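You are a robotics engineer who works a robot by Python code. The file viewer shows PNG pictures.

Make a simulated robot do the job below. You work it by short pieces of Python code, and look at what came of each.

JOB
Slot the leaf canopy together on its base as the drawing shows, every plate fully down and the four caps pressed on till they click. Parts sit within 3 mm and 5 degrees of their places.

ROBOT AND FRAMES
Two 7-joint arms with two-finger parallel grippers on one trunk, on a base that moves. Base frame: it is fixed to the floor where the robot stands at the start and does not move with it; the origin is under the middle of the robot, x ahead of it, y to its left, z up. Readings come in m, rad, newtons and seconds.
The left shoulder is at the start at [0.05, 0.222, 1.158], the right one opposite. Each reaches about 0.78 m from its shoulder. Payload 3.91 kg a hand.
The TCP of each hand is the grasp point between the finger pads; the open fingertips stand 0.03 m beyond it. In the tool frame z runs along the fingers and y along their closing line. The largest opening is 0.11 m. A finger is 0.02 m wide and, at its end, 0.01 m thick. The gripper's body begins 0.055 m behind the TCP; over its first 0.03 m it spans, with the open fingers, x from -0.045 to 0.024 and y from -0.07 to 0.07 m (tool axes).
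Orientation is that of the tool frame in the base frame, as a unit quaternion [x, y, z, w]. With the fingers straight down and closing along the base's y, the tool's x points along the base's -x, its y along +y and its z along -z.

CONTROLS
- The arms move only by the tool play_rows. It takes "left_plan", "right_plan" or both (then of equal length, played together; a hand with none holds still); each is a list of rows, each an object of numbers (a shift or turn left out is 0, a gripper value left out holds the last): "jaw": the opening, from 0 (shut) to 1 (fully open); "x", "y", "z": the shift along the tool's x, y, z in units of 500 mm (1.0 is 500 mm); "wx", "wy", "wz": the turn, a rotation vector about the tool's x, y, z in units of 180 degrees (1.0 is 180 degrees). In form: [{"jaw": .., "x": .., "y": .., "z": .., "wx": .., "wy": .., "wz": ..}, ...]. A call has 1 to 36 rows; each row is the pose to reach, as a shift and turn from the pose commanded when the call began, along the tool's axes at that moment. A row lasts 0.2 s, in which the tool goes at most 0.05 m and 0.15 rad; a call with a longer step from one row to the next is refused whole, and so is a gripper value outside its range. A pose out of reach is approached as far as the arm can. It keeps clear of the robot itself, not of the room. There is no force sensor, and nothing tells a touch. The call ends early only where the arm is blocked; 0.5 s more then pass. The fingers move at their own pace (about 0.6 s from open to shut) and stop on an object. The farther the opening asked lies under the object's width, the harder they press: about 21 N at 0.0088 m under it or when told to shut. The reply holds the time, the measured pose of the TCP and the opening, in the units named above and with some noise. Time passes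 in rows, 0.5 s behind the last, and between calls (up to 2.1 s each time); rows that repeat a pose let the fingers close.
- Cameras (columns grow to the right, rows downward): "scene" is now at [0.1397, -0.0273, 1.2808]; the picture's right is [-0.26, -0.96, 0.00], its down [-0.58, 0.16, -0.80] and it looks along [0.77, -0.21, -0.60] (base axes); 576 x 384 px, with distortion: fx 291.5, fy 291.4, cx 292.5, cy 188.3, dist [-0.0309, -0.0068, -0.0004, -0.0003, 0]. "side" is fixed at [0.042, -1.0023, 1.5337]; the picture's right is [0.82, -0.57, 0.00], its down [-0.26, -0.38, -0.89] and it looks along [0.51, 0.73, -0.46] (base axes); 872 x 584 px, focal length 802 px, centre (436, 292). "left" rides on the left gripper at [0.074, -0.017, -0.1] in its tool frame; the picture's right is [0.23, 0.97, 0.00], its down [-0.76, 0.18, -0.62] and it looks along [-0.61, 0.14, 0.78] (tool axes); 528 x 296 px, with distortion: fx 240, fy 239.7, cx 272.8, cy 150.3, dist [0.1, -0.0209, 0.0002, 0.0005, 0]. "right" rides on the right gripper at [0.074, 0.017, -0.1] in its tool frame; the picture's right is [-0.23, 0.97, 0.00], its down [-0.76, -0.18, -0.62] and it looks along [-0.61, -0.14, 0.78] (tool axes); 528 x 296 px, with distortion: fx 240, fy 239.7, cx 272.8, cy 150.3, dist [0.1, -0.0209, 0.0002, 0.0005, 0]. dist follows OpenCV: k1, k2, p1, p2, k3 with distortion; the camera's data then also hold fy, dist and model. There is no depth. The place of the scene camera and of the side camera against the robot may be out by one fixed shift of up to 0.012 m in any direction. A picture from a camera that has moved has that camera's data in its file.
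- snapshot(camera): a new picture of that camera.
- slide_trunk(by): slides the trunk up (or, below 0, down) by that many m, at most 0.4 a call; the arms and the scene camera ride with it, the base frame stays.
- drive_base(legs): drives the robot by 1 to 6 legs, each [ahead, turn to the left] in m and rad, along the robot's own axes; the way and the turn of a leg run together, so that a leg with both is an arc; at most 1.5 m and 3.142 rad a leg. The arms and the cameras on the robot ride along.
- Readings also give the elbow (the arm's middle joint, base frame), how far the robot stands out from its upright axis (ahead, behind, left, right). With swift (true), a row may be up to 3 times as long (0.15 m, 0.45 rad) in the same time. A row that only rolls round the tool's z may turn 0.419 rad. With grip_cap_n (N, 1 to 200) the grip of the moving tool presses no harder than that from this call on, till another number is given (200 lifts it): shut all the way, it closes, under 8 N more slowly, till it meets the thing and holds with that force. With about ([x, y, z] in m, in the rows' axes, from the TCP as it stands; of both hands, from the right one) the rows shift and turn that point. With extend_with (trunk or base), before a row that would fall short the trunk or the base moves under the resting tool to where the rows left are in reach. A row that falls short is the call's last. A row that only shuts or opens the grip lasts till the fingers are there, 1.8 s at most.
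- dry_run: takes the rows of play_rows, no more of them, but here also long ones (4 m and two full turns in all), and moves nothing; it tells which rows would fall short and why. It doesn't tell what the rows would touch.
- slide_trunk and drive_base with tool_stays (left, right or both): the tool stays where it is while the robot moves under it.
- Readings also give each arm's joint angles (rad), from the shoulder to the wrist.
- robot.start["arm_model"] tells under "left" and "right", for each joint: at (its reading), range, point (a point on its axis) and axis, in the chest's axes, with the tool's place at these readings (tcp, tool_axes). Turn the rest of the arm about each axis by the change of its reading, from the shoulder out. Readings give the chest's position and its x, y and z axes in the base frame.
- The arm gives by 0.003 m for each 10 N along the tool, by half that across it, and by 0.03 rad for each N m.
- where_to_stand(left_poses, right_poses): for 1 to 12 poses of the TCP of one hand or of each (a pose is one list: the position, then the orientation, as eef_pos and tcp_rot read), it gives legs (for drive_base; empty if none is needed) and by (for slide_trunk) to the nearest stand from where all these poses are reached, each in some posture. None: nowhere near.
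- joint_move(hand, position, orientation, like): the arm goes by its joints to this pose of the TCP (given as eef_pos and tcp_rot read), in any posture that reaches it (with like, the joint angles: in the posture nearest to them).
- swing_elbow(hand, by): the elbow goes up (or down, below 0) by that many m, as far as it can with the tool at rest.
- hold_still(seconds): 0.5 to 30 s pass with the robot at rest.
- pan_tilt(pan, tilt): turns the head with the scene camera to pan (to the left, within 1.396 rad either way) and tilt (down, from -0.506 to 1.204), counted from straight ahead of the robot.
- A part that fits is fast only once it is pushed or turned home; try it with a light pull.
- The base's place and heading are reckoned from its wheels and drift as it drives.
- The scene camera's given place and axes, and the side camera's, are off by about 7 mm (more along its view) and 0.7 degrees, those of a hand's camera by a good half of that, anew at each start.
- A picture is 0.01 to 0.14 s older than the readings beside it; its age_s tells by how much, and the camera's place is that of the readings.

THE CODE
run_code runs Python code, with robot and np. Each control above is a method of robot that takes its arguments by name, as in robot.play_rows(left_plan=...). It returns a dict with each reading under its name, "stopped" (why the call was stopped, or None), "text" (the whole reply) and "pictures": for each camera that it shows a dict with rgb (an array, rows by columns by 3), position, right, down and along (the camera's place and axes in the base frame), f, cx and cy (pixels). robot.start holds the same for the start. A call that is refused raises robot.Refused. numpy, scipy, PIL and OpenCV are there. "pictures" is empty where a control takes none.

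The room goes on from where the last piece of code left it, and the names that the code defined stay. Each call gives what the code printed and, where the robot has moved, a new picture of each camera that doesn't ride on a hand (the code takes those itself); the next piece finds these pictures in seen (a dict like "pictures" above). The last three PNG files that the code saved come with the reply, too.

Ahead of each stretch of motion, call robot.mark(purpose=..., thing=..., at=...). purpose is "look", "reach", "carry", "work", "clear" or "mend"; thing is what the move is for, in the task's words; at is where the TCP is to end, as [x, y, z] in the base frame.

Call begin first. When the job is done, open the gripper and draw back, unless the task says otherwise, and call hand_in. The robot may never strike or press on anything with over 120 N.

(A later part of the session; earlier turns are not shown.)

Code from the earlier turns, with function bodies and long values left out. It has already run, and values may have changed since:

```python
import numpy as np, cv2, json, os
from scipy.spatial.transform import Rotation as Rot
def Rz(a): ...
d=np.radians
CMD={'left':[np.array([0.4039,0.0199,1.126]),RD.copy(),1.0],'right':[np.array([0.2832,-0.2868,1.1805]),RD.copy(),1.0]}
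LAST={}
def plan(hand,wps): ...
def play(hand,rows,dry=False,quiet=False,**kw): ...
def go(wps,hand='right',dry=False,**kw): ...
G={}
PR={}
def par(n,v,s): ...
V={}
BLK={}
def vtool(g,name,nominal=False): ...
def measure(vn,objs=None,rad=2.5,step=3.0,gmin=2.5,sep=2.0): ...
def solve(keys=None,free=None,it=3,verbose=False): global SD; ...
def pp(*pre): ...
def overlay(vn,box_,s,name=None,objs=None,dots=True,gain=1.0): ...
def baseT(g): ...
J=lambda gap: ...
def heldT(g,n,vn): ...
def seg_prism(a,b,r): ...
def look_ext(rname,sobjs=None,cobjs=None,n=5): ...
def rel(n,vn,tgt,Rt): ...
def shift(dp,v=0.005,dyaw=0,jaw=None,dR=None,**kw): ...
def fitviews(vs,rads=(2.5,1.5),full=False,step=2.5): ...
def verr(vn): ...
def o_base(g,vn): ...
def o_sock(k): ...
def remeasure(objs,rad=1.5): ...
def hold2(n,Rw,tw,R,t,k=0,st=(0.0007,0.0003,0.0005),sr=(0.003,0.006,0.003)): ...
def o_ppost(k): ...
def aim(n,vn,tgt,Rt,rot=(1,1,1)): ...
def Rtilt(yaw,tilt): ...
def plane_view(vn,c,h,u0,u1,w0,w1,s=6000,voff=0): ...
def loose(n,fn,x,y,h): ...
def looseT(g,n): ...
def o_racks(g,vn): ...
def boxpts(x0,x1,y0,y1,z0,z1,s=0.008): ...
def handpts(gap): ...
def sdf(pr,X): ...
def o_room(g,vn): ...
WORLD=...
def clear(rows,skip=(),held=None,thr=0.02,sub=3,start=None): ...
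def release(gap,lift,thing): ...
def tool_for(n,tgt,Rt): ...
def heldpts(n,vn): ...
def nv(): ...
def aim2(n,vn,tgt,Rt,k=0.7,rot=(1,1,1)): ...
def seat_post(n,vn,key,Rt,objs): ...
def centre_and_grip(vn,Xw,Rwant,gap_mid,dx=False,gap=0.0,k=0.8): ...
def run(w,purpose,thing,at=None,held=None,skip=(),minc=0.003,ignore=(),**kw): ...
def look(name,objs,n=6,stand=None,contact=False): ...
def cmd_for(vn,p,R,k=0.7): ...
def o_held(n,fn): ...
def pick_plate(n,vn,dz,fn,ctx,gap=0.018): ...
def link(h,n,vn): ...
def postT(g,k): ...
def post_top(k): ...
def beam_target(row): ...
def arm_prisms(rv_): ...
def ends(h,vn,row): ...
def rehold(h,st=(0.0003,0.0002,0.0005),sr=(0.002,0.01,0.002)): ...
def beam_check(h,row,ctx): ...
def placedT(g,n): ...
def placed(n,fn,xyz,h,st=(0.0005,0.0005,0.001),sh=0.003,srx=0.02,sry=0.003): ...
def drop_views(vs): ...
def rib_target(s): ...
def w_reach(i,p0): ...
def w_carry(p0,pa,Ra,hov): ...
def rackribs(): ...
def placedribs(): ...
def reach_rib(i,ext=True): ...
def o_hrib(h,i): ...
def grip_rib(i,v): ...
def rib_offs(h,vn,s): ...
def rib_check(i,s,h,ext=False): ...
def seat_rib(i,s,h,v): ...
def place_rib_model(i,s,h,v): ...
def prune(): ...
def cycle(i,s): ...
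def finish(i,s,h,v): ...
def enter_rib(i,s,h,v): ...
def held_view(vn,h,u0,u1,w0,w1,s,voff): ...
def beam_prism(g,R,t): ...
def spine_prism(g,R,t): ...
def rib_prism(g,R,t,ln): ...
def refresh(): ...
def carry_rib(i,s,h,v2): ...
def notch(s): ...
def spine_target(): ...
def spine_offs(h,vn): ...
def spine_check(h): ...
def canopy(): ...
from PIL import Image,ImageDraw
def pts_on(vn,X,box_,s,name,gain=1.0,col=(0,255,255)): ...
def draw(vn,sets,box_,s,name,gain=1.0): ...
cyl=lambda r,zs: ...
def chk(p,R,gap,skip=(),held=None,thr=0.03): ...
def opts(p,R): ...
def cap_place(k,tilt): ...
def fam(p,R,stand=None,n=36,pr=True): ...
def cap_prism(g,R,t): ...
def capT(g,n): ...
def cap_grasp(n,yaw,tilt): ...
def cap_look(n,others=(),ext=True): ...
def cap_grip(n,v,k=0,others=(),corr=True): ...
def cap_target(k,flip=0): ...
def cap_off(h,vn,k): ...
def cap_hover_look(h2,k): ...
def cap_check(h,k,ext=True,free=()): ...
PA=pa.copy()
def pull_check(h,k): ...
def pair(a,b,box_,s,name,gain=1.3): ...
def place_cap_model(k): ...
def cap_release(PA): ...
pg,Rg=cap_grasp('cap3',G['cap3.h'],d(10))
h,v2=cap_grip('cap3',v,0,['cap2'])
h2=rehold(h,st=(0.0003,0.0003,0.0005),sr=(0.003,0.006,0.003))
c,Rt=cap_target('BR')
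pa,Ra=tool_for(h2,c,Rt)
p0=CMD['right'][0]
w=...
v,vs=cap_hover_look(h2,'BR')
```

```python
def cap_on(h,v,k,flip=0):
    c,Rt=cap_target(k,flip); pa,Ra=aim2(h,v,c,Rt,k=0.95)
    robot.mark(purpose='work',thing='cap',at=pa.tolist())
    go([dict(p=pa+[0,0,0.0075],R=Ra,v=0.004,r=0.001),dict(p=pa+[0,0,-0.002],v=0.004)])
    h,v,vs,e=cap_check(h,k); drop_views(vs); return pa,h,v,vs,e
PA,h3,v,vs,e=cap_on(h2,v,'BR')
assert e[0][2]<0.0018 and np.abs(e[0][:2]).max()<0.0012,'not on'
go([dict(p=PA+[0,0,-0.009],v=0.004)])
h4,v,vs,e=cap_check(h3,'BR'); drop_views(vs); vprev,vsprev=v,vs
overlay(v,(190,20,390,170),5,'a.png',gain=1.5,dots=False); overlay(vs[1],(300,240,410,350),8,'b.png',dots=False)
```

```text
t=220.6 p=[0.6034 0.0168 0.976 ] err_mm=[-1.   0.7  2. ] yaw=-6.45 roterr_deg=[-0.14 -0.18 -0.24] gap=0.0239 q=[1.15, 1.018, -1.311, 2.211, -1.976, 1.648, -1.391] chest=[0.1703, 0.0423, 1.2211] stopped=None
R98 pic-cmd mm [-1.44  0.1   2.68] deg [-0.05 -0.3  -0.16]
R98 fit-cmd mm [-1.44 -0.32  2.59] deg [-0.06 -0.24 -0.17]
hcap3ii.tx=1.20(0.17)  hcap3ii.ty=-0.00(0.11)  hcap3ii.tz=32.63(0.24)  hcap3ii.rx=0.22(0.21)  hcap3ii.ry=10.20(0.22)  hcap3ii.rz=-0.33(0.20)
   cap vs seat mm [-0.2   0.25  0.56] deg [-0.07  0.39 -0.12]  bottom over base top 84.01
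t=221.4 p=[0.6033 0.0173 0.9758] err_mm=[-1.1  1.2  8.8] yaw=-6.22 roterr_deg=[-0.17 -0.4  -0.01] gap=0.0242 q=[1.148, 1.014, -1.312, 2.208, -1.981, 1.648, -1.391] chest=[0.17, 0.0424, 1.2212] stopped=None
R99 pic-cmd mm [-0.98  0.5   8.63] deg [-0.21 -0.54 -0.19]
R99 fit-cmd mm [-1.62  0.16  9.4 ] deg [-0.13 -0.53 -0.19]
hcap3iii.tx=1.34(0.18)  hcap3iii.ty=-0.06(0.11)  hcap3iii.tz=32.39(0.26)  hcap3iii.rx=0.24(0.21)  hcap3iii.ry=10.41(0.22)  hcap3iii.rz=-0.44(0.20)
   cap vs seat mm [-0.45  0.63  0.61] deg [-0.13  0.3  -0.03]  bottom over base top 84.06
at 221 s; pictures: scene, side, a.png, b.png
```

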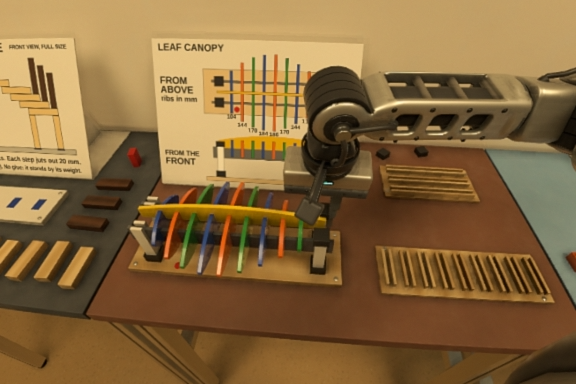

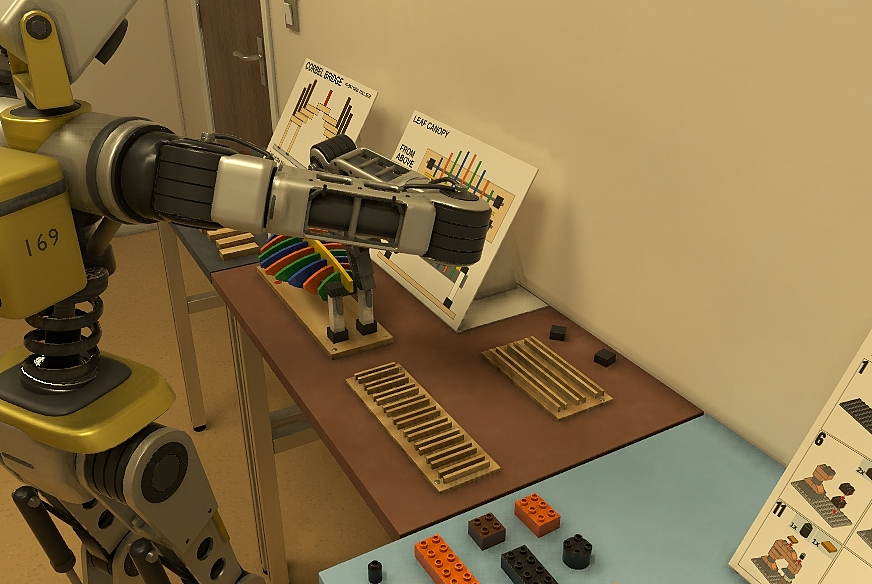

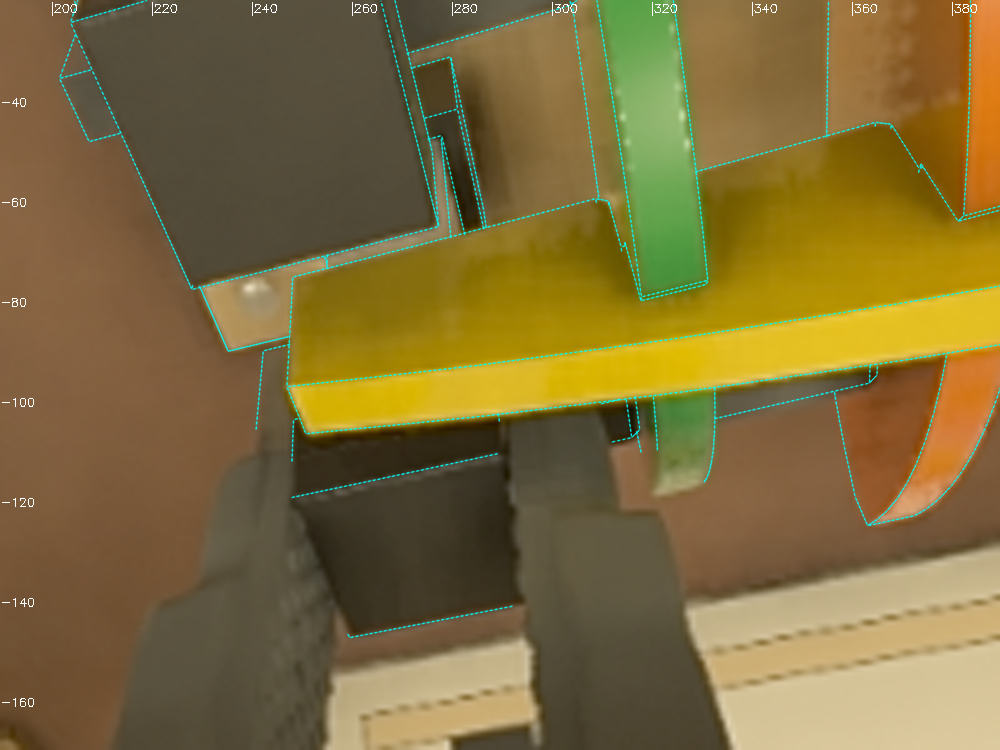

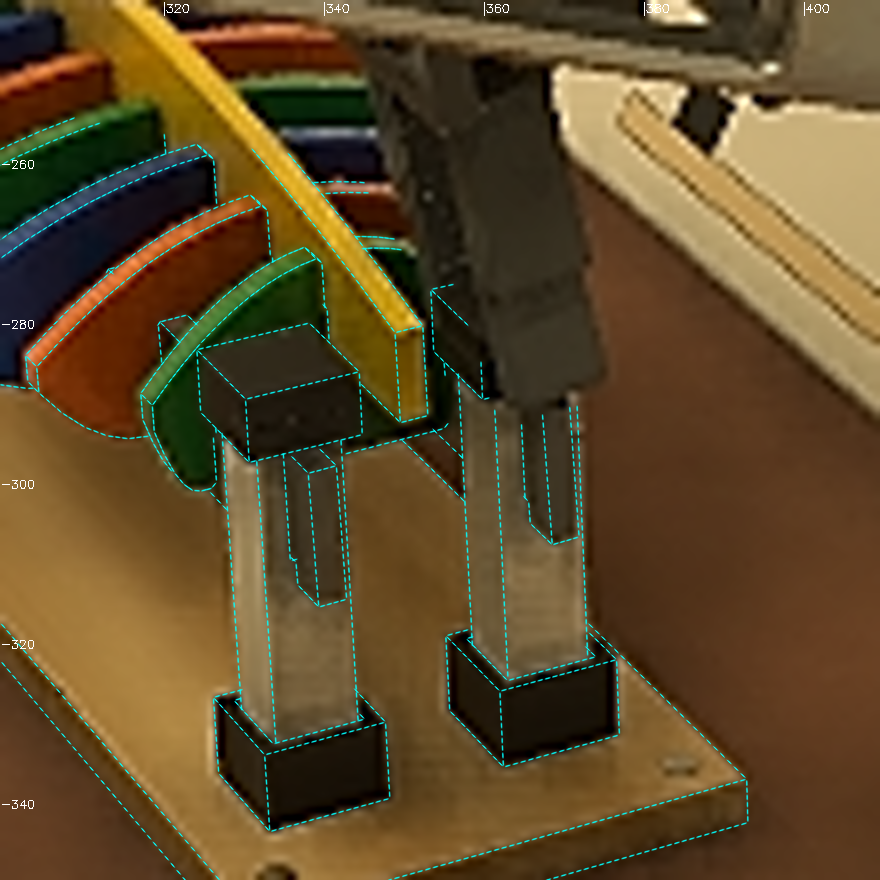

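```python
def pull_check(h,k):
    row='p'+k[0]; names=['q'+k+'.tz',row+'.tz',row+'.ry']+[f'pr{i}.tz' for i in range(9)]+[f'pr{i}.ry' for i in range(9)]+['ps.tz','ps.ry','ps.rx']
    sv={n:(G[n],PR[n]) for n in names}; out=cap_check(h,k); vs=out[2]; u=-0.144 if k[1]=='L' else 0.144
    for n in names: PR[n]=(G[n],0.002 if n.endswith('tz') else 0.008 if n.startswith(('pF','pB','ps.ry')) else 0.03)
    for x in vs: measure(x,rad=2.0,step=2.0)
    solve([k_ for k_ in BLK if k_[0] in vs],free=lambda m:m.split('.')[0] in vs+[out[0]] or m in names,it=3)
    R,t=placedT(G,row); z1=(t+R@[u,0,0])[2]; dr=[]
    for i in range(9): R,t=placedT(G,f'pr{i}'); dr.append((t+R@[0.026 if k[0]=='B' else -0.026,0,0])[2])
    cap_off(out[0],out[1],k)
    for n in names: G[n],PR[n]=sv[n]
    for i in range(9): R,t=placedT(G,f'pr{i}'); dr[i]-=(t+R@[0.026 if k[0]=='B' else -0.026,0,0])[2]
    R,t=placedT(G,row); print('   beam end rose',round((z1-(t+R@[u,0,0])[2])*1000,2),'ribs right to left',np.round(np.array(dr)*1000,2)); drop_views(vs); return out
go([dict(p=PA+[0,0,0.0033],v=0.005)])
h5,v,vs,e=pull_check(h4,'BR')
pair(vsprev[1],vs[1],(315,255,395,345),6,'b.png'); pair(vprev,v,(210,20,370,170),3,'c.png')
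```

```text
t=222.6 p=[0.6034 0.0159 0.9779] err_mm=[-1.  -0.2 -1.4] yaw=-6.23 roterr_deg=[-0.04 -0.07 -0.  ] gap=0.0241 q=[1.152, 1.019, -1.307, 2.213, -1.967, 1.651, -1.393] chest=[0.171, 0.042, 1.2203] stopped=None
R100 pic-cmd mm [-1.46 -0.39 -1.18] deg [-0.08 -0.05 -0.24]
R100 fit-cmd mm [-0.7  -0.84 -2.03] deg [ 0.01  0.68 -0.24]
hcap3iiii.tx=1.37(0.18)  hcap3iiii.ty=-0.03(0.10)  hcap3iiii.tz=32.31(0.25)  hcap3iiii.rx=0.27(0.21)  hcap3iiii.ry=10.49(0.22)  hcap3iiii.rz=-0.54(0.20)
   cap vs seat mm [-0.16 -0.24  1.46] deg [-0.16  1.6   0.02]  bottom over base top 84.91
   cap vs seat mm [-0.39 -0.06  1.91] deg [-0.14  0.96  0.11]  bottom over base top 85.78
   beam end rose 1.75 ribs right to left [1.04 1.45 1.18 1.06 0.92 0.62 0.73 0.6  0.36]
at 223 s; pictures: scene, side, b.png, c.png
```

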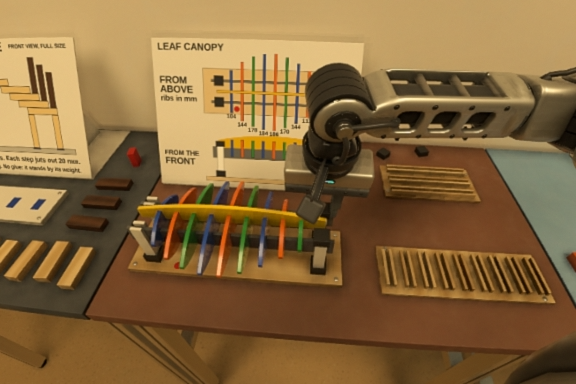

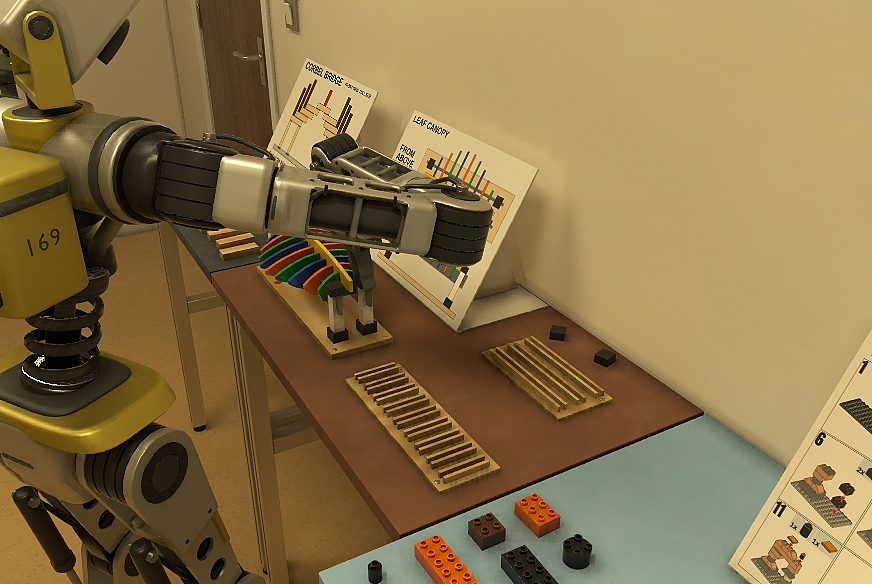

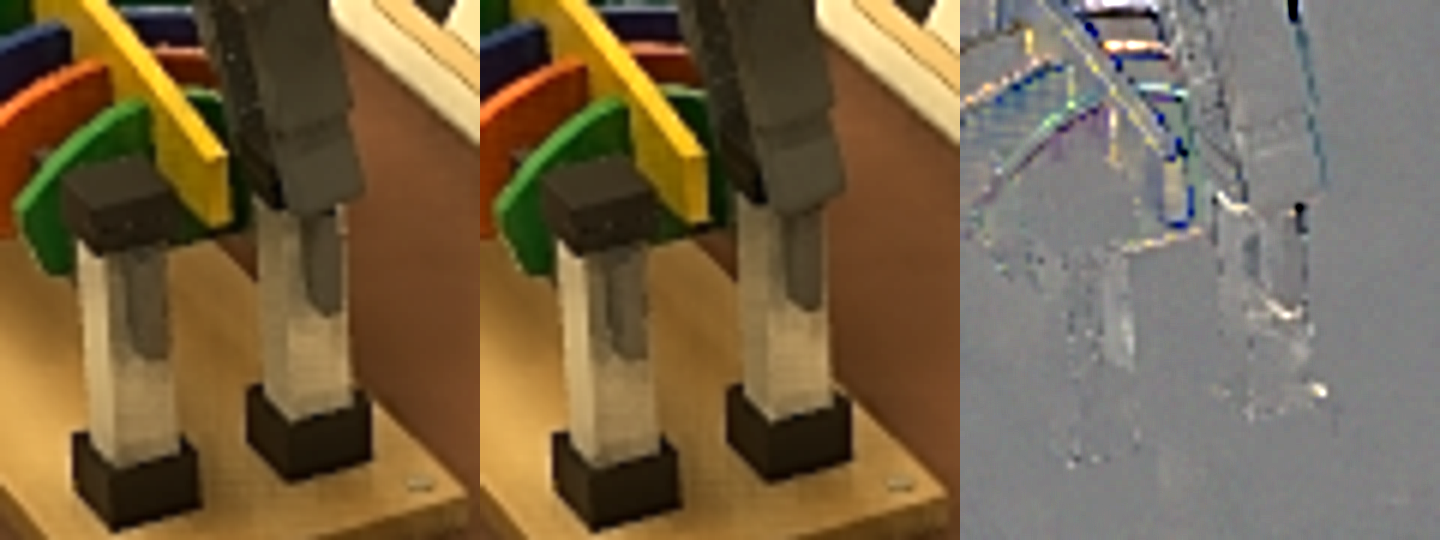

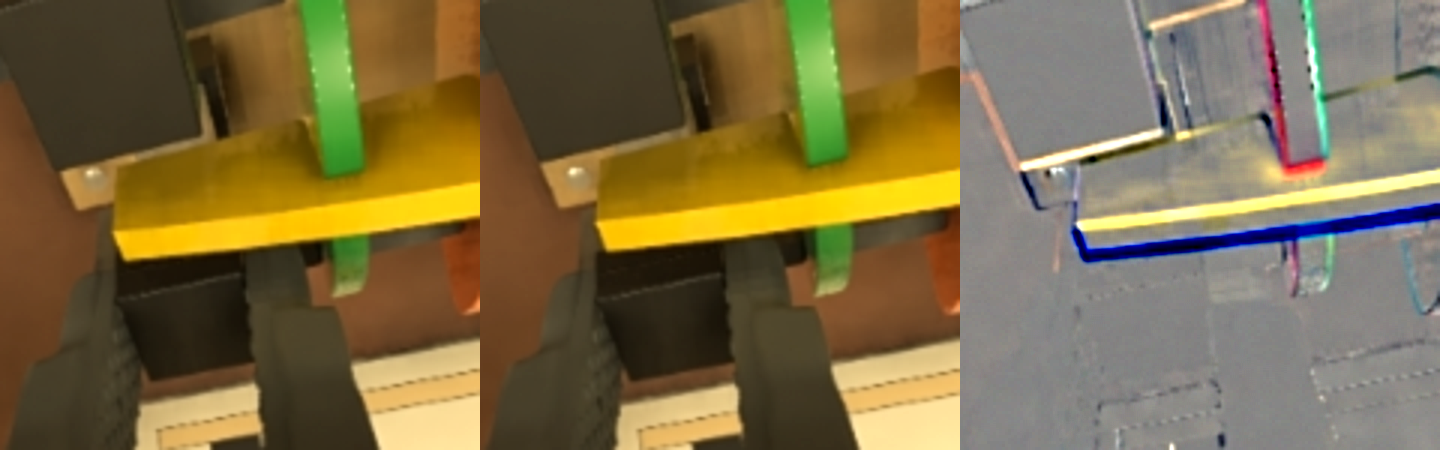

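```python
def cap_done(PA,k,press=0.004):
    p,R,_=CMD['right']; robot.mark(purpose='work',thing='cap',at=PA.tolist())
    rows=plan('right',[dict(p=PA+[0,0,-press],v=0.004)]); play('right',rows)
    robot.mark(purpose='clear',thing='cap',at=(PA+[0,0,0.04]).tolist())
    play('right',[(PA+[0,0,-0.0005],R,0.0),(PA+[0,0,-0.0005],R,J(0.030))]); place_cap_model(k); refresh(); prune()
cap_done(PA,'BR')
CR=np.array([[-0.23,0.97,0.0],[-0.76,-0.18,-0.62],[-0.61,-0.14,0.78]]).T
CAMB=np.array([0.074,0.017,-0.1])+boxpts(-0.0145,0.0145,-0.0145,0.0145,-0.029,0.001,0.005)@CR.T
ARMB=np.linspace([0.085,0.02,-0.115],[0.03,0.007,-0.125],12)
for vn,bx,nm in(('84',(390,70,460,130),'a.png'),('97',(285,165,345,230),'b.png')):
    R,t=vtool(G,'R'+vn); draw('C'+vn,[(t+CAMB@R.T,'red'),(t+ARMB@R.T,'cyan')],bx,12,nm,1.4)
R,t=vtool(G,'R95'); draw('S95',[(t+CAMB@R.T,'red'),(t+ARMB@R.T,'cyan')],(540,270,620,340),11,'c.png',1.4)
```

```text
t=223.4 p=[0.603  0.016  0.9766] err_mm=[-1.4 -0.1  4.6] yaw=-6.46 roterr_deg=[-0.03 -0.18 -0.23] gap=0.0241 q=[1.148, 1.018, -1.309, 2.21, -1.976, 1.648, -1.393] chest=[0.171, 0.0427, 1.2223] stopped=None
t=224.2 p=[0.6034 0.0152 0.9763] err_mm=[-1.  -0.9  0.8] yaw=-6.46 roterr_deg=[-0.03 -0.18 -0.23] gap=0.03 q=[1.147, 1.016, -1.312, 2.213, -1.979, 1.648, -1.389] chest=[0.1699, 0.0429, 1.2206] stopped=None
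at 224 s; pictures: scene, side, a.png, b.png, c.png
```

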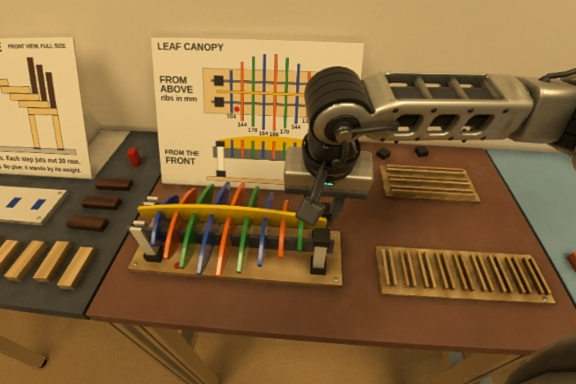

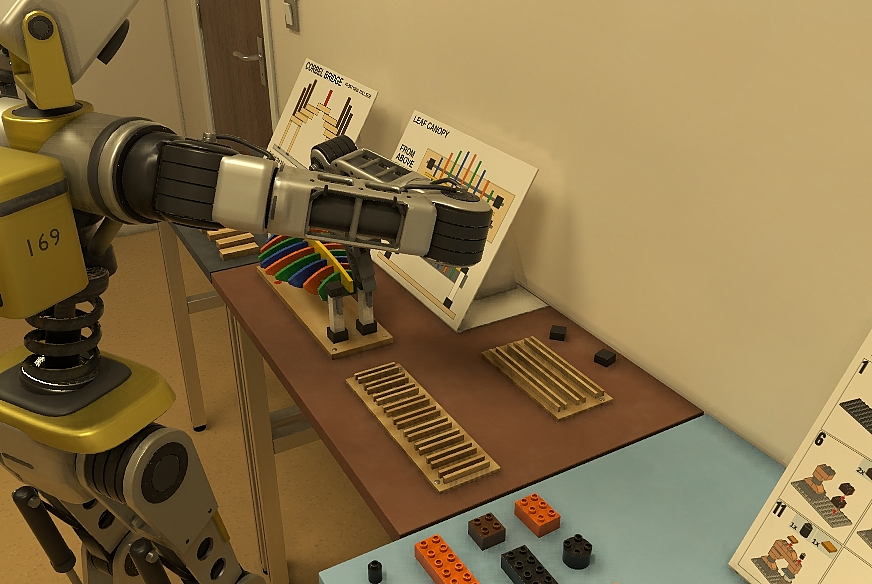

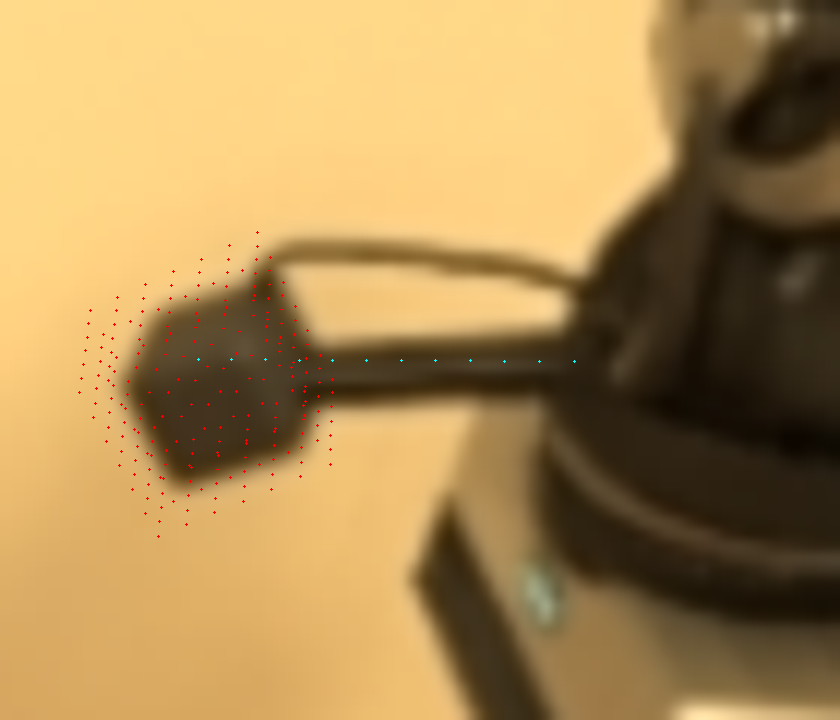

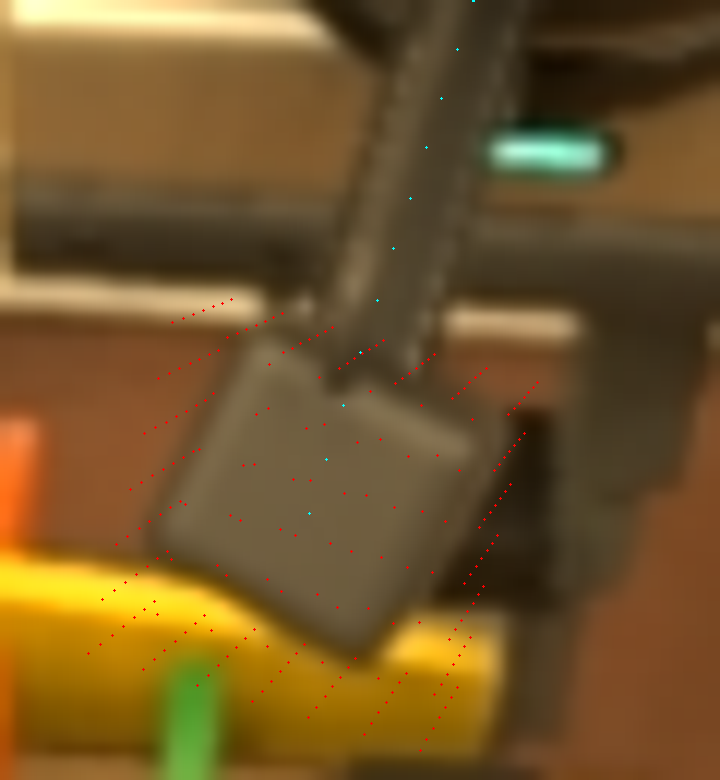

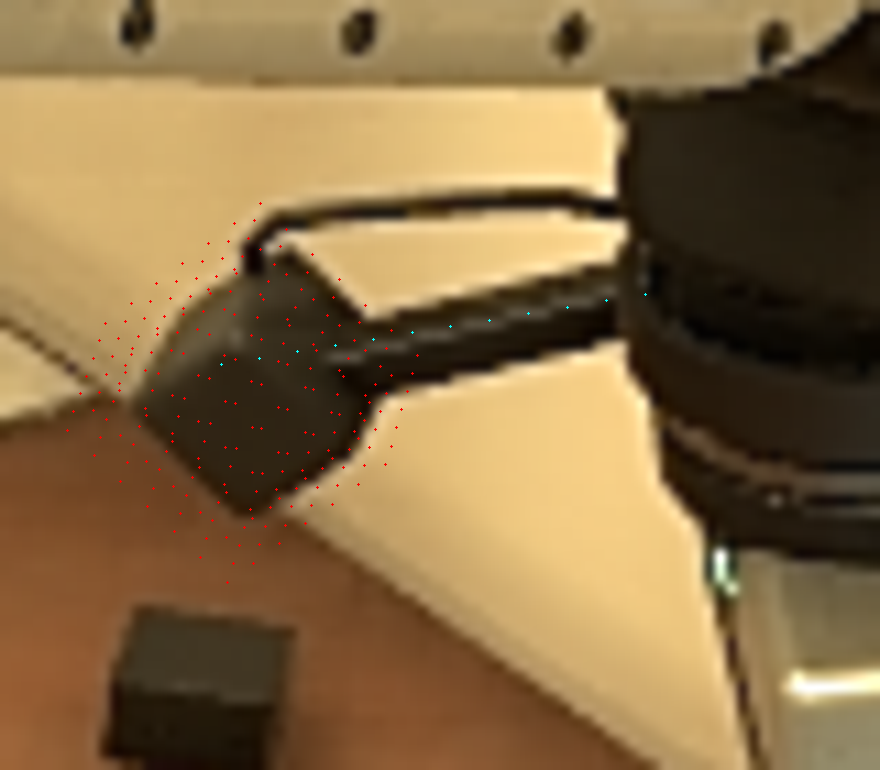

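```python
CAMB=np.array([0.074,0.017,-0.1])+boxpts(-0.013,0.013,-0.013,0.013,-0.026,0.0,0.0065)@CR.T
BODY=np.vstack([boxpts(-0.026,0.026,-0.058,0.058,-0.108,-0.055,0.01),boxpts(-0.046,-0.024,-0.02,0.02,-0.108,-0.055,0.01),cyl(0.04,[-0.11,-0.13,-0.15]),cyl(0.055,[-0.165,-0.185,-0.205]),cyl(0.035,[-0.225]),CAMB,ARMB,ARMB+[0,0,-0.022]])
for n,yaw,tl in(('cap2',G['cap2.h'],30),('cap1',G['cap1.h']-np.pi/2,-25),('cap1',G['cap1.h']-np.pi/2,-28),('cap1',G['cap1.h']-np.pi/2,-31)):
    p,R=cap_grasp(n,yaw,d(tl)); print(n,round(np.degrees(yaw),1),tl,np.round(p,4)); chk(p,R,0.04)
def cap_place(k,tilt,flip=0):
    T_=post_top(k); R=Rtilt(G['base.h']+flip*np.pi,tilt); low=0.0025+0.008*abs(np.sin(tilt)); zc=(low+0.014)/2; C_=T_+[0,0,-0.006+zc]; tip=C_+R[:,2]*(zc-low)/np.cos(tilt); return tip-0.03*R[:,2],R
for k,tl,fl in(('FL',30,0),('BL',30,0),('BL',-28,1),('BL',-28,0),('FL',-28,1)):
    p,R=cap_place(k,d(tl),fl); print(k,tl,fl,np.round(p,4)); chk(p,R,0.030,thr=0.015); opts(p,R)
pg,Rg=cap_grasp('cap2',G['cap2.h'],d(30)); p0=CMD['right'][0]
w=[dict(p=p0+[0,0,0.05],v=0.025,r=0.016),dict(p=[0.70,-0.13,1.0],jaw=J(0.04),R=Rtilt(d(-3),d(22)),r=0.06),dict(p=pg+[-0.02,-0.004,0.045],R=Rg,r=0.02),dict(p=pg,v=0.018)]
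rows=plan('right',w); clear(rows,thr=0.03); print(play('right',rows,dry=True))
```

```text
cap2 10.7 30 [ 0.8652 -0.2695  0.8814]
clearance mm (row of 1): hand-table 1.6(0), hand-cap2 7.9(0), hand-wall 18.1(0)
cap1 -141.5 -25 [ 0.8609 -0.1742  0.882 ]
clearance mm (row of 1): hand-table 1.7(0), hand-cap1 7.9(0), hand-wall 8.3(0), hand-racks 14.3(0)
cap1 -141.5 -28 [ 0.8599 -0.1749  0.8817]
clearance mm (row of 1): hand-table 1.7(0), hand-cap1 7.9(0), hand-racks 14.2(0), hand-wall 14.7(0)
cap1 -141.5 -31 [ 0.859  -0.1757  0.8813]
clearance mm (row of 1): hand-table 1.6(0), hand-cap1 7.9(0), hand-racks 14.1(0), hand-wall 21.0(0)
FL 30 0 [0.569  0.307  0.9759]
clearance mm (row of 1): hand-pF 3.5(0), hand-pr8 4.2(0), hand-qFL 5.9(0), hand-ps 12.5(0)
    [ 1.51 -0.08 -1.76  1.37 -2.06  1.63 -1.08] 0.33
    [ 1.62 -0.1  -1.88  1.37 -1.92  1.52 -1.03] 0.3
    [ 1.4  -0.06 -1.63  1.37 -2.2   1.72 -1.13] 0.29
BL 30 0 [0.6213 0.3035 0.9757]
clearance mm (row of 1): hand-pB 2.8(0), hand-ps 3.6(0), hand-pr8 4.4(0), hand-qBL 5.9(0)
    [ 1.43 -0.01 -1.64  1.27 -2.18  1.63 -1.25] 0.38
    [ 1.53 -0.03 -1.78  1.27 -2.04  1.53 -1.2 ] 0.38
    [ 1.63 -0.05 -1.92  1.27 -1.9   1.44 -1.16] 0.35
BL -28 1 [0.6221 0.3034 0.976 ]
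clearance mm (row of 1): hand-pB 3.0(0), hand-ps 4.2(0), hand-pr8 4.4(0), hand-qBL 5.9(0)
    [ 1.44 -0.   -1.64  1.26 -2.14  1.61  1.87] 0.4
    [ 1.54 -0.02 -1.78  1.26 -2.    1.52  1.92] 0.38
    [ 1.64 -0.05 -1.92  1.26 -1.86  1.42  1.96] 0.35
BL -28 0 [0.6461 0.3012 0.976 ]
clearance mm (row of 1): hand-pB 4.1(0), hand-pr8 4.4(0), hand-qBL 5.9(0), hand-ps 12.6(0)
    none in my posture family; best other None
FL -28 1 [0.5698 0.3069 0.9761]
clearance mm (row of 1): hand-pF 3.4(0), hand-pr8 4.2(0), hand-qFL 5.9(0), hand-ps 12.4(0)
    [ 1.52 -0.07 -1.76  1.36 -2.02  1.6   2.05] 0.34
    [ 1.63 -0.09 -1.89  1.36 -1.88  1.5   2.09] 0.31
    [ 1.42 -0.05 -1.63  1.36 -2.16  1.7   2.  ] 0.31
clearance mm (row of 15): hand-table 1.6(14), hand-pcBR 2.0(0), hand-pr0 4.2(0), hand-qBR 5.2(0), hand-pB 5.6(0), hand-cap2 7.8(13), hand-ps 12.0(0), hand-wall 18.1(14), hand-board 24.8(6), hand-pcFR 29.1(0), hand-pr1 29.7(0)
every row is in reach
at 224 s; pictures: scene, side
```

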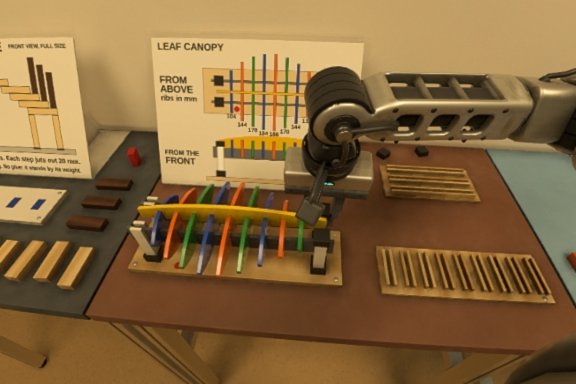

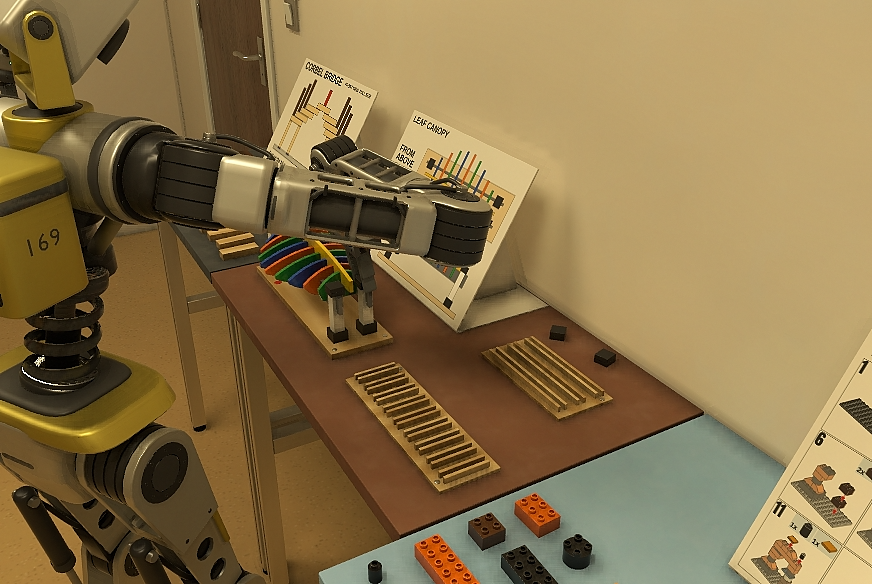

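```python
run(w,'reach','cap',minc=0.0015,ignore=('table',))
v,vs=cap_look('cap2',['cap1','racks'])
overlay(v,(130,0,460,200),3,'a.png',gain=1.5); overlay(vs[1],(300,240,410,350),8,'b.png',dots=False); pp('pcFR.'); pp('pcBR.')
```

```text
clearance mm (row of 15): hand-table 1.6(14), hand-pcBR 2.0(0), hand-pr0 4.2(0), hand-qBR 5.2(0), hand-pB 5.6(0), hand-cap2 7.8(13), hand-ps 12.0(0), hand-wall 18.1(14)
t=227.7 p=[ 0.8651 -0.2698  0.8814] err_mm=[-0.1 -0.3  0. ] yaw=10.69 roterr_deg=[-0.03  0.19 -0.05] gap=0.0398 q=[1.002, 1.342, -1.464, 1.18, -1.62, 0.592, -2.95] chest=[0.1714, 0.0416, 1.2194] stopped=None
R101 pic-cmd mm [-0.88 -0.29  1.08] deg [-0.05  0.15 -0.09]
R101 fit-cmd mm [-2.05 -0.84 -0.04] deg [-0.02  0.28  0.04]
cap2.x=877.82(0.02)  cap2.y=-267.11(0.02)  cap2.h=10.83(0.13)
cap in tool [ 3.06  0.44 35.61] [ 0.02 29.72 -0.06]
pcFR.tx=-26.03(0.19)  pcFR.ty=-143.67(0.19)  pcFR.tz=83.65(0.16)  pcFR.h=0.64(0.66)  pcFR.rx=0.19(0.58)  pcFR.ry=-0.13(0.63)
pcBR.tx=25.71(0.22)  pcBR.ty=-144.04(0.20)  pcBR.tz=83.40(0.20)  pcBR.h=-0.57(0.74)  pcBR.rx=-0.09(0.75)  pcBR.ry=-0.36(0.66)
at 228 s; pictures: scene, side, a.png, b.png
```

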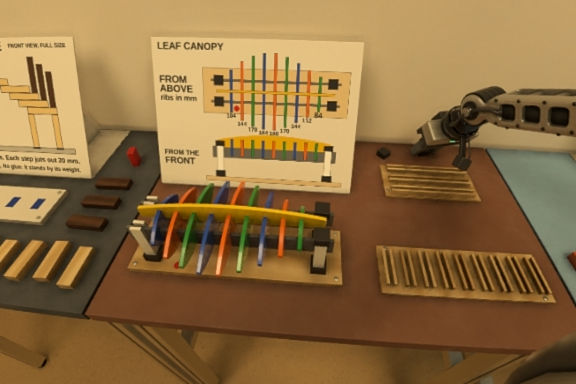

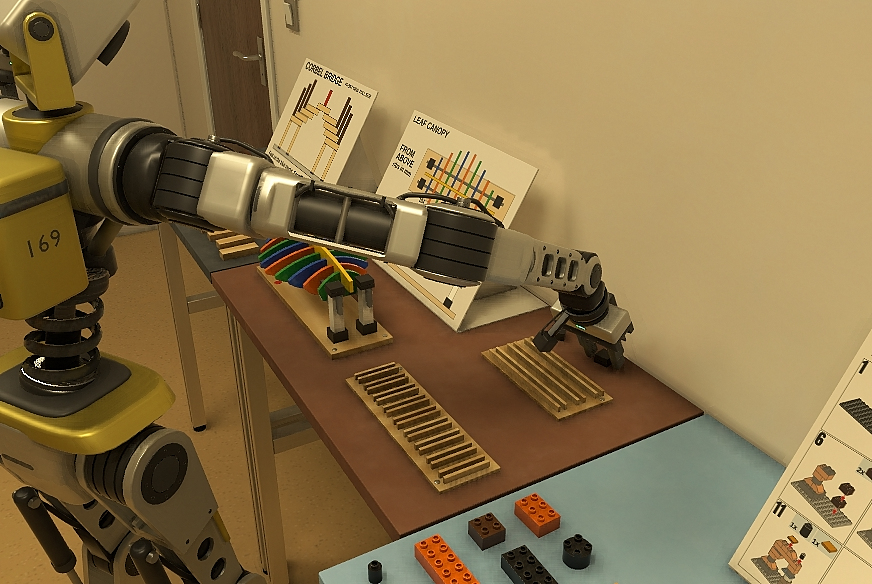

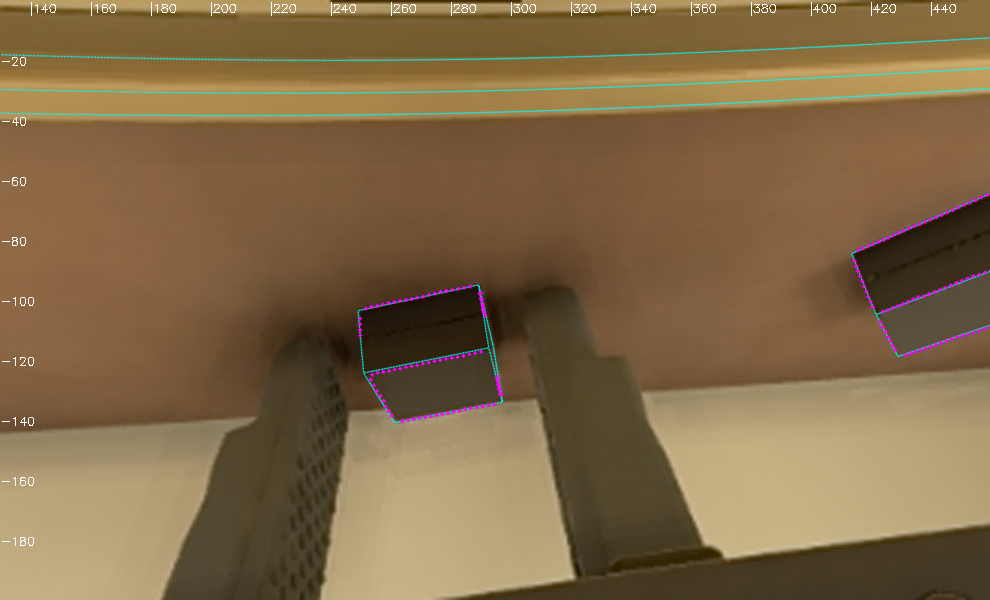

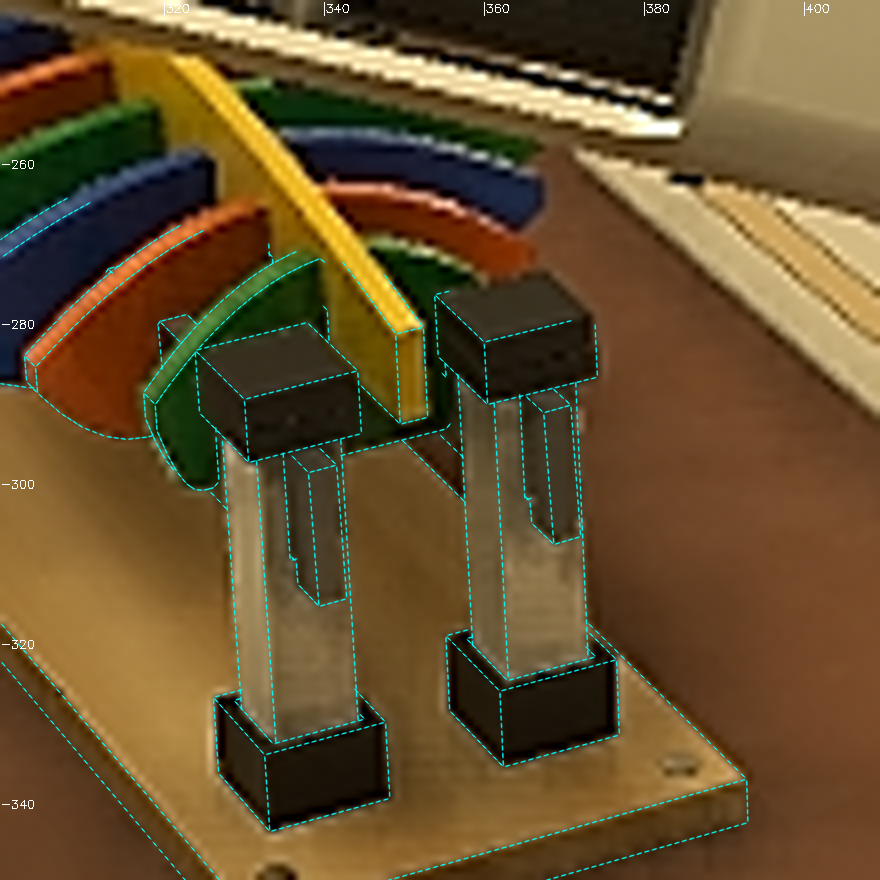

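```python
def cap_grip(n,v,k=0,others=(),extra=np.zeros(3)):
    h='h'+n; Rw,tw=capT(G,n); Rw=Rw@Rz(-k*np.pi/2); R,t=vtool(G,v); p,Rc,j=CMD['right']
    e=R.T@(tw+[0,0,0.009]-t); yv=R[:,1]; dyaw=np.arctan2(yv[0]*Rw[1,1]-yv[1]*Rw[0,1],yv[:2]@Rw[:2,1]); dR=Rz(0.8*dyaw); tip=t+R@[0,0,0.025]
    dq=0.8*e[1]*yv+(dR@(t-tip)+tip-t)+extra; print('corr',np.round(dq*1000,2),round(np.degrees(dyaw),2))
    if np.linalg.norm(dq)<0.0005 and abs(dyaw)<d(1.0): dq=0*dq; dR=np.eye(3); play('right',[(p,Rc,0.0),(p,Rc,0.0)])
    else: play('right',[(p+dq,dR@Rc,J(0.036)),(p+dq,dR@Rc,0.0),(p+dq,dR@Rc,0.0)])
    hold2(h,Rw,tw,dR@R,t+dq,st=(0.0008,0.0003,0.0008),sr=(0.004,0.005,0.004)); par(h+'.ty',-0.00015,0.0003); o_held(h,cap_prism); WORLD.remove(n)
    v2=nv(); look(v2,[h]+list(others))
    for rad in (2.5,1.5):
        measure(v2,rad=rad,step=2.0); solve([k_ for k_ in BLK if k_[0]==v2],free=lambda m:m.split('.')[0] in (v2,h),it=3)
    verr(v2); pp(h+'.'); return h,v2
h,v2=cap_grip('cap2',v,0,['cap1'],extra=Rz(G['cap2.h'])@[0.002,0,0]); assert 0.022<LAST['right_finger_gap']<0.025
overlay(v2,(190,40,390,190),5,'b.png',gain=1.5)
h2=rehold(h,st=(0.0004,0.0003,0.0007),sr=(0.003,0.008,0.003)); o_held(h2,cap_prism)
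c,Rt=cap_target('FL'); pa,Ra=tool_for(h2,c,Rt); p0=CMD['right'][0]
w=[dict(p=p0+[-0.012,-0.002,0.04],v=0.025,r=0.02),dict(p=[0.65,-0.06,1.045],R=Ra,r=0.06),dict(p=[pa[0],pa[1],1.04],r=0.025),dict(p=pa+[0,0,0.012],v=0.014)]
run(w,'carry','cap',pa,held=(heldpts(h2,v2),0.024),ignore=('table',))
v,vs=cap_hover_look(h2,'FL')
overlay(v,(100,0,430,200),3,'a.png',gain=1.3); overlay(vs[2],(100,170,210,280),8,'c.png',dots=False)
```

```text
corr [1.9  0.71 0.  ] 0.06
t=228.6 p=[ 0.8665 -0.2693  0.8826] err_mm=[-0.6 -0.5  1.2] yaw=10.69 roterr_deg=[-0.03  0.19 -0.09] gap=0.024 q=[1.002, 1.333, -1.463, 1.168, -1.618, 0.595, -2.955] chest=[0.1716, 0.0416, 1.2194] stopped=None
hcap2 in hand [ 4.8   0.08 34.62] [ 0.03 29.72 -0.02]
R102 pic-cmd mm [-0.65 -0.78  0.55] deg [-0.06  0.22 -0.02]
R102 fit-cmd mm [-1.35 -0.14 -0.13] deg [-0.22  0.31  0.05]
hcap2.tx=4.65(0.23)  hcap2.ty=-0.05(0.11)  hcap2.tz=32.95(0.38)  hcap2.rx=-0.05(0.21)  hcap2.ry=30.36(0.21)  hcap2.rz=0.06(0.21)
clearance mm (row of 22): held-table 5.3(0), hand-table 5.3(0), hand-qFL 6.7(21), held-qFL 6.7(21), hand-pr8 7.5(21), held-ps 10.9(21), held-pF 11.9(21), hand-ps 11.9(21), hand-pF 12.3(21), held-pr8 16.1(21), hand-wall 19.6(0)
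t=233.4 p=[0.5686 0.3066 0.9858] err_mm=[-0.4 -0.3 -0.4] yaw=-4.30 roterr_deg=[ 0.14 -0.06  0.24] gap=0.024 q=[1.515, -0.066, -1.737, 1.396, -2.072, 1.649, -1.082] chest=[0.1715, 0.0416, 1.219] stopped=None
R103 pic-cmd mm [-1.33 -1.38 -0.21] deg [ 0.23 -0.18  0.04]
R103 fit-cmd mm [-1.32 -0.8  -0.44] deg [ 0.22 -0.06  0.07]
hcap2i.tx=4.84(0.19)  hcap2i.ty=-0.05(0.08)  hcap2i.tz=32.74(0.30)  hcap2i.rx=0.01(0.16)  hcap2i.ry=30.85(0.21)  hcap2i.rz=0.02(0.16)
qFL.tx=0.11(0.14)  qFL.ty=-0.17(0.08)  qFL.tz=0.99(0.12)  qFL.rx=-0.05(0.07)  qFL.ry=-0.16(0.13)  qFL.rz=0.32(0.26)
   cap vs seat mm [-1.84 -1.04 11.3 ] deg [0.16 0.44 0.41]  bottom over base top 94.78
at 233 s; pictures: scene, side, b.png, a.png, c.png
```

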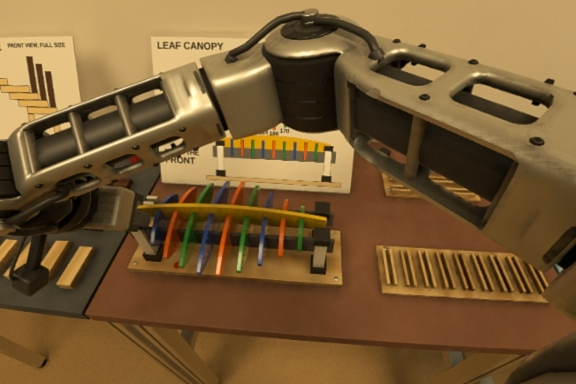

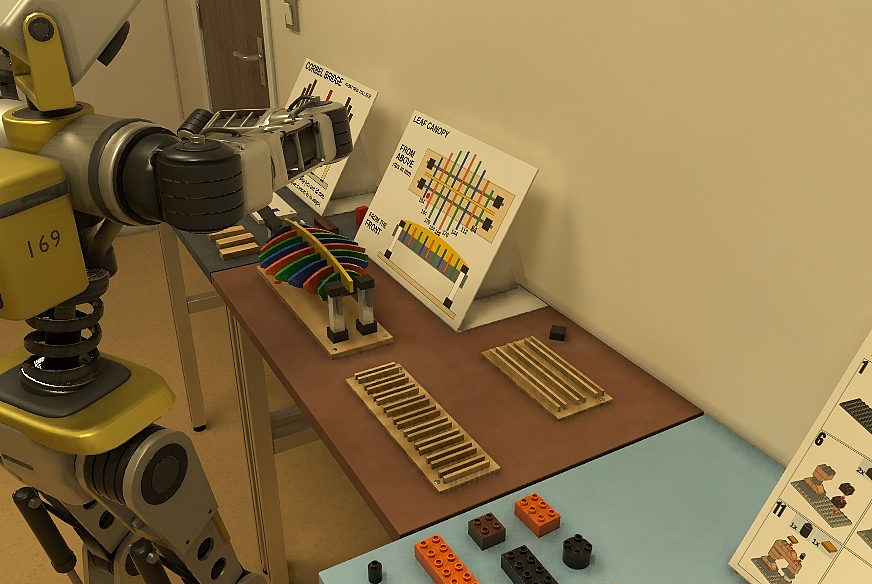

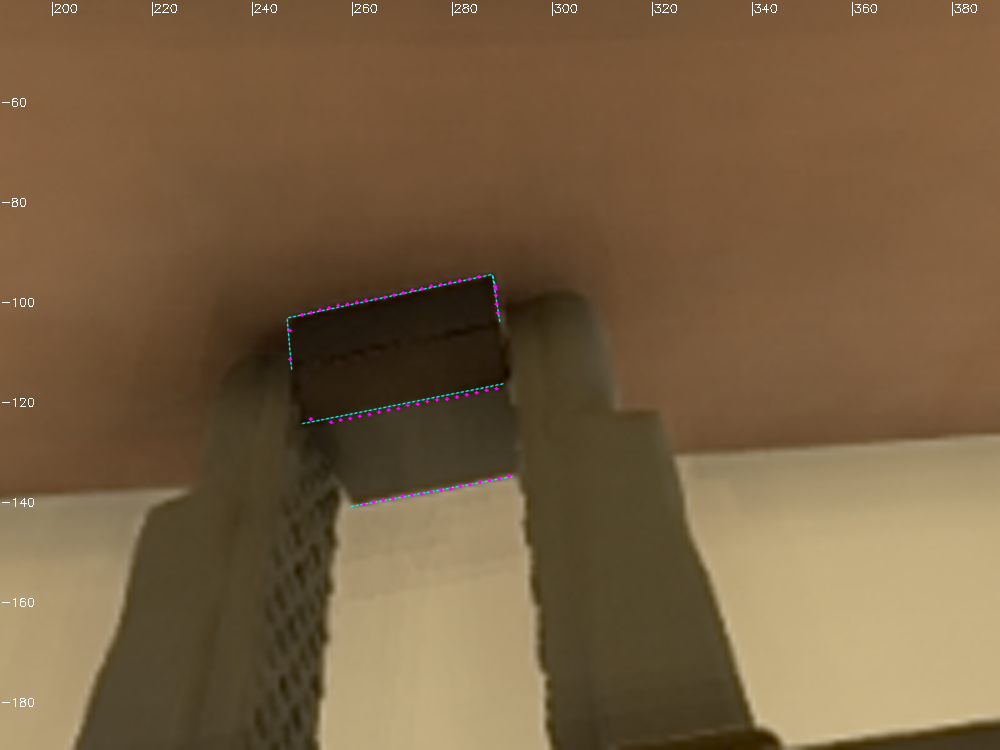

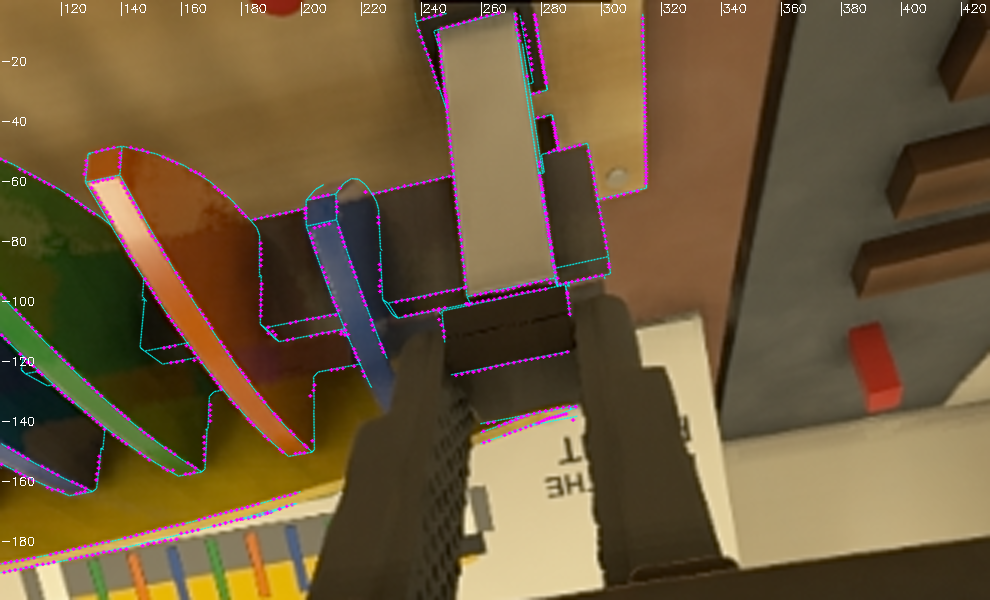

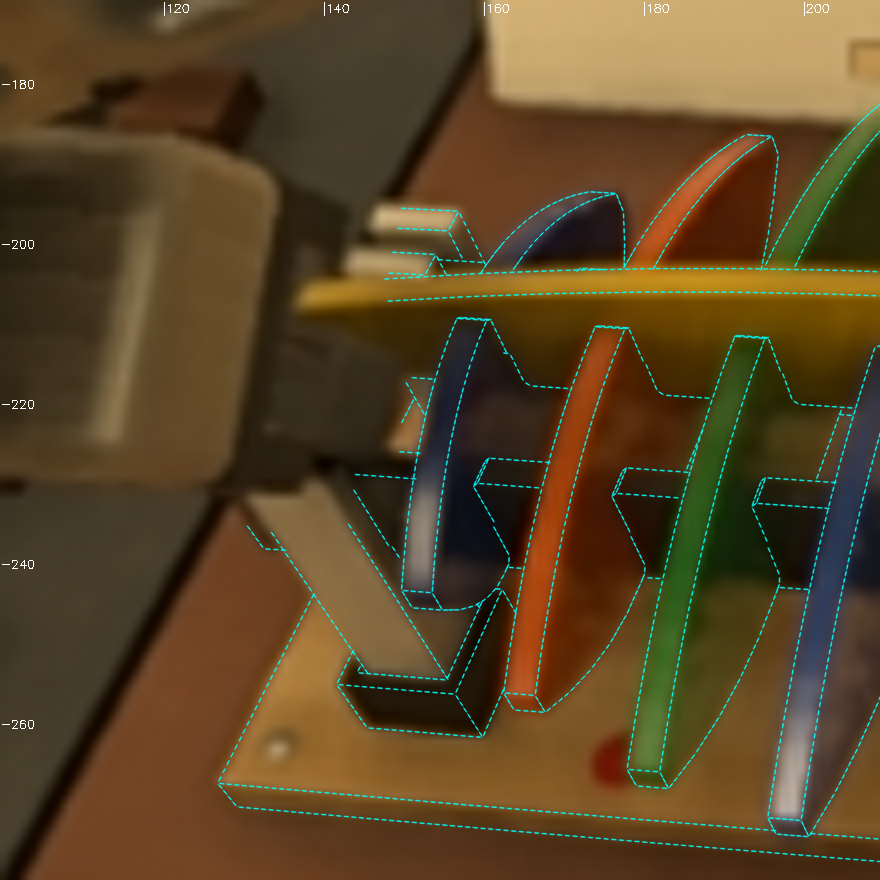

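```python
print([(k,len(B['sig']) if hasattr(B['sig'],'__len__') else 1) for k,B in BLK.items() if k[1] in(h,h2)])
overlay(vs[1],(255,195,305,245),18,'a.png',gain=1.8)
overlay(v,(230,70,310,150),12,'b.png',gain=2.0)
Image.fromarray(np.clip(V[vs[1]]['im']*1.8,0,255).astype(np.uint8)).crop((255,195,305,245)).resize((900,900),Image.BICUBIC).save('c.png')
R,t=heldT(G,h,v2); print('cap at grip vs loose',np.round((t-capT(G,'cap2')[1])*1000,2), np.round(np.degrees(Rot.from_matrix(capT(G,'cap2')[0].T@R).as_rotvec()),2))
```

```text
[(('R102', 'hcap2'), 62), (('R103', 'hcap2i'), 62), (('S103', 'hcap2i'), 4)]
cap at grip vs loose [0.02 0.32 1.41] [-0.1   0.7  -0.04]
at 233 s; pictures: a.png, b.png, c.png
```

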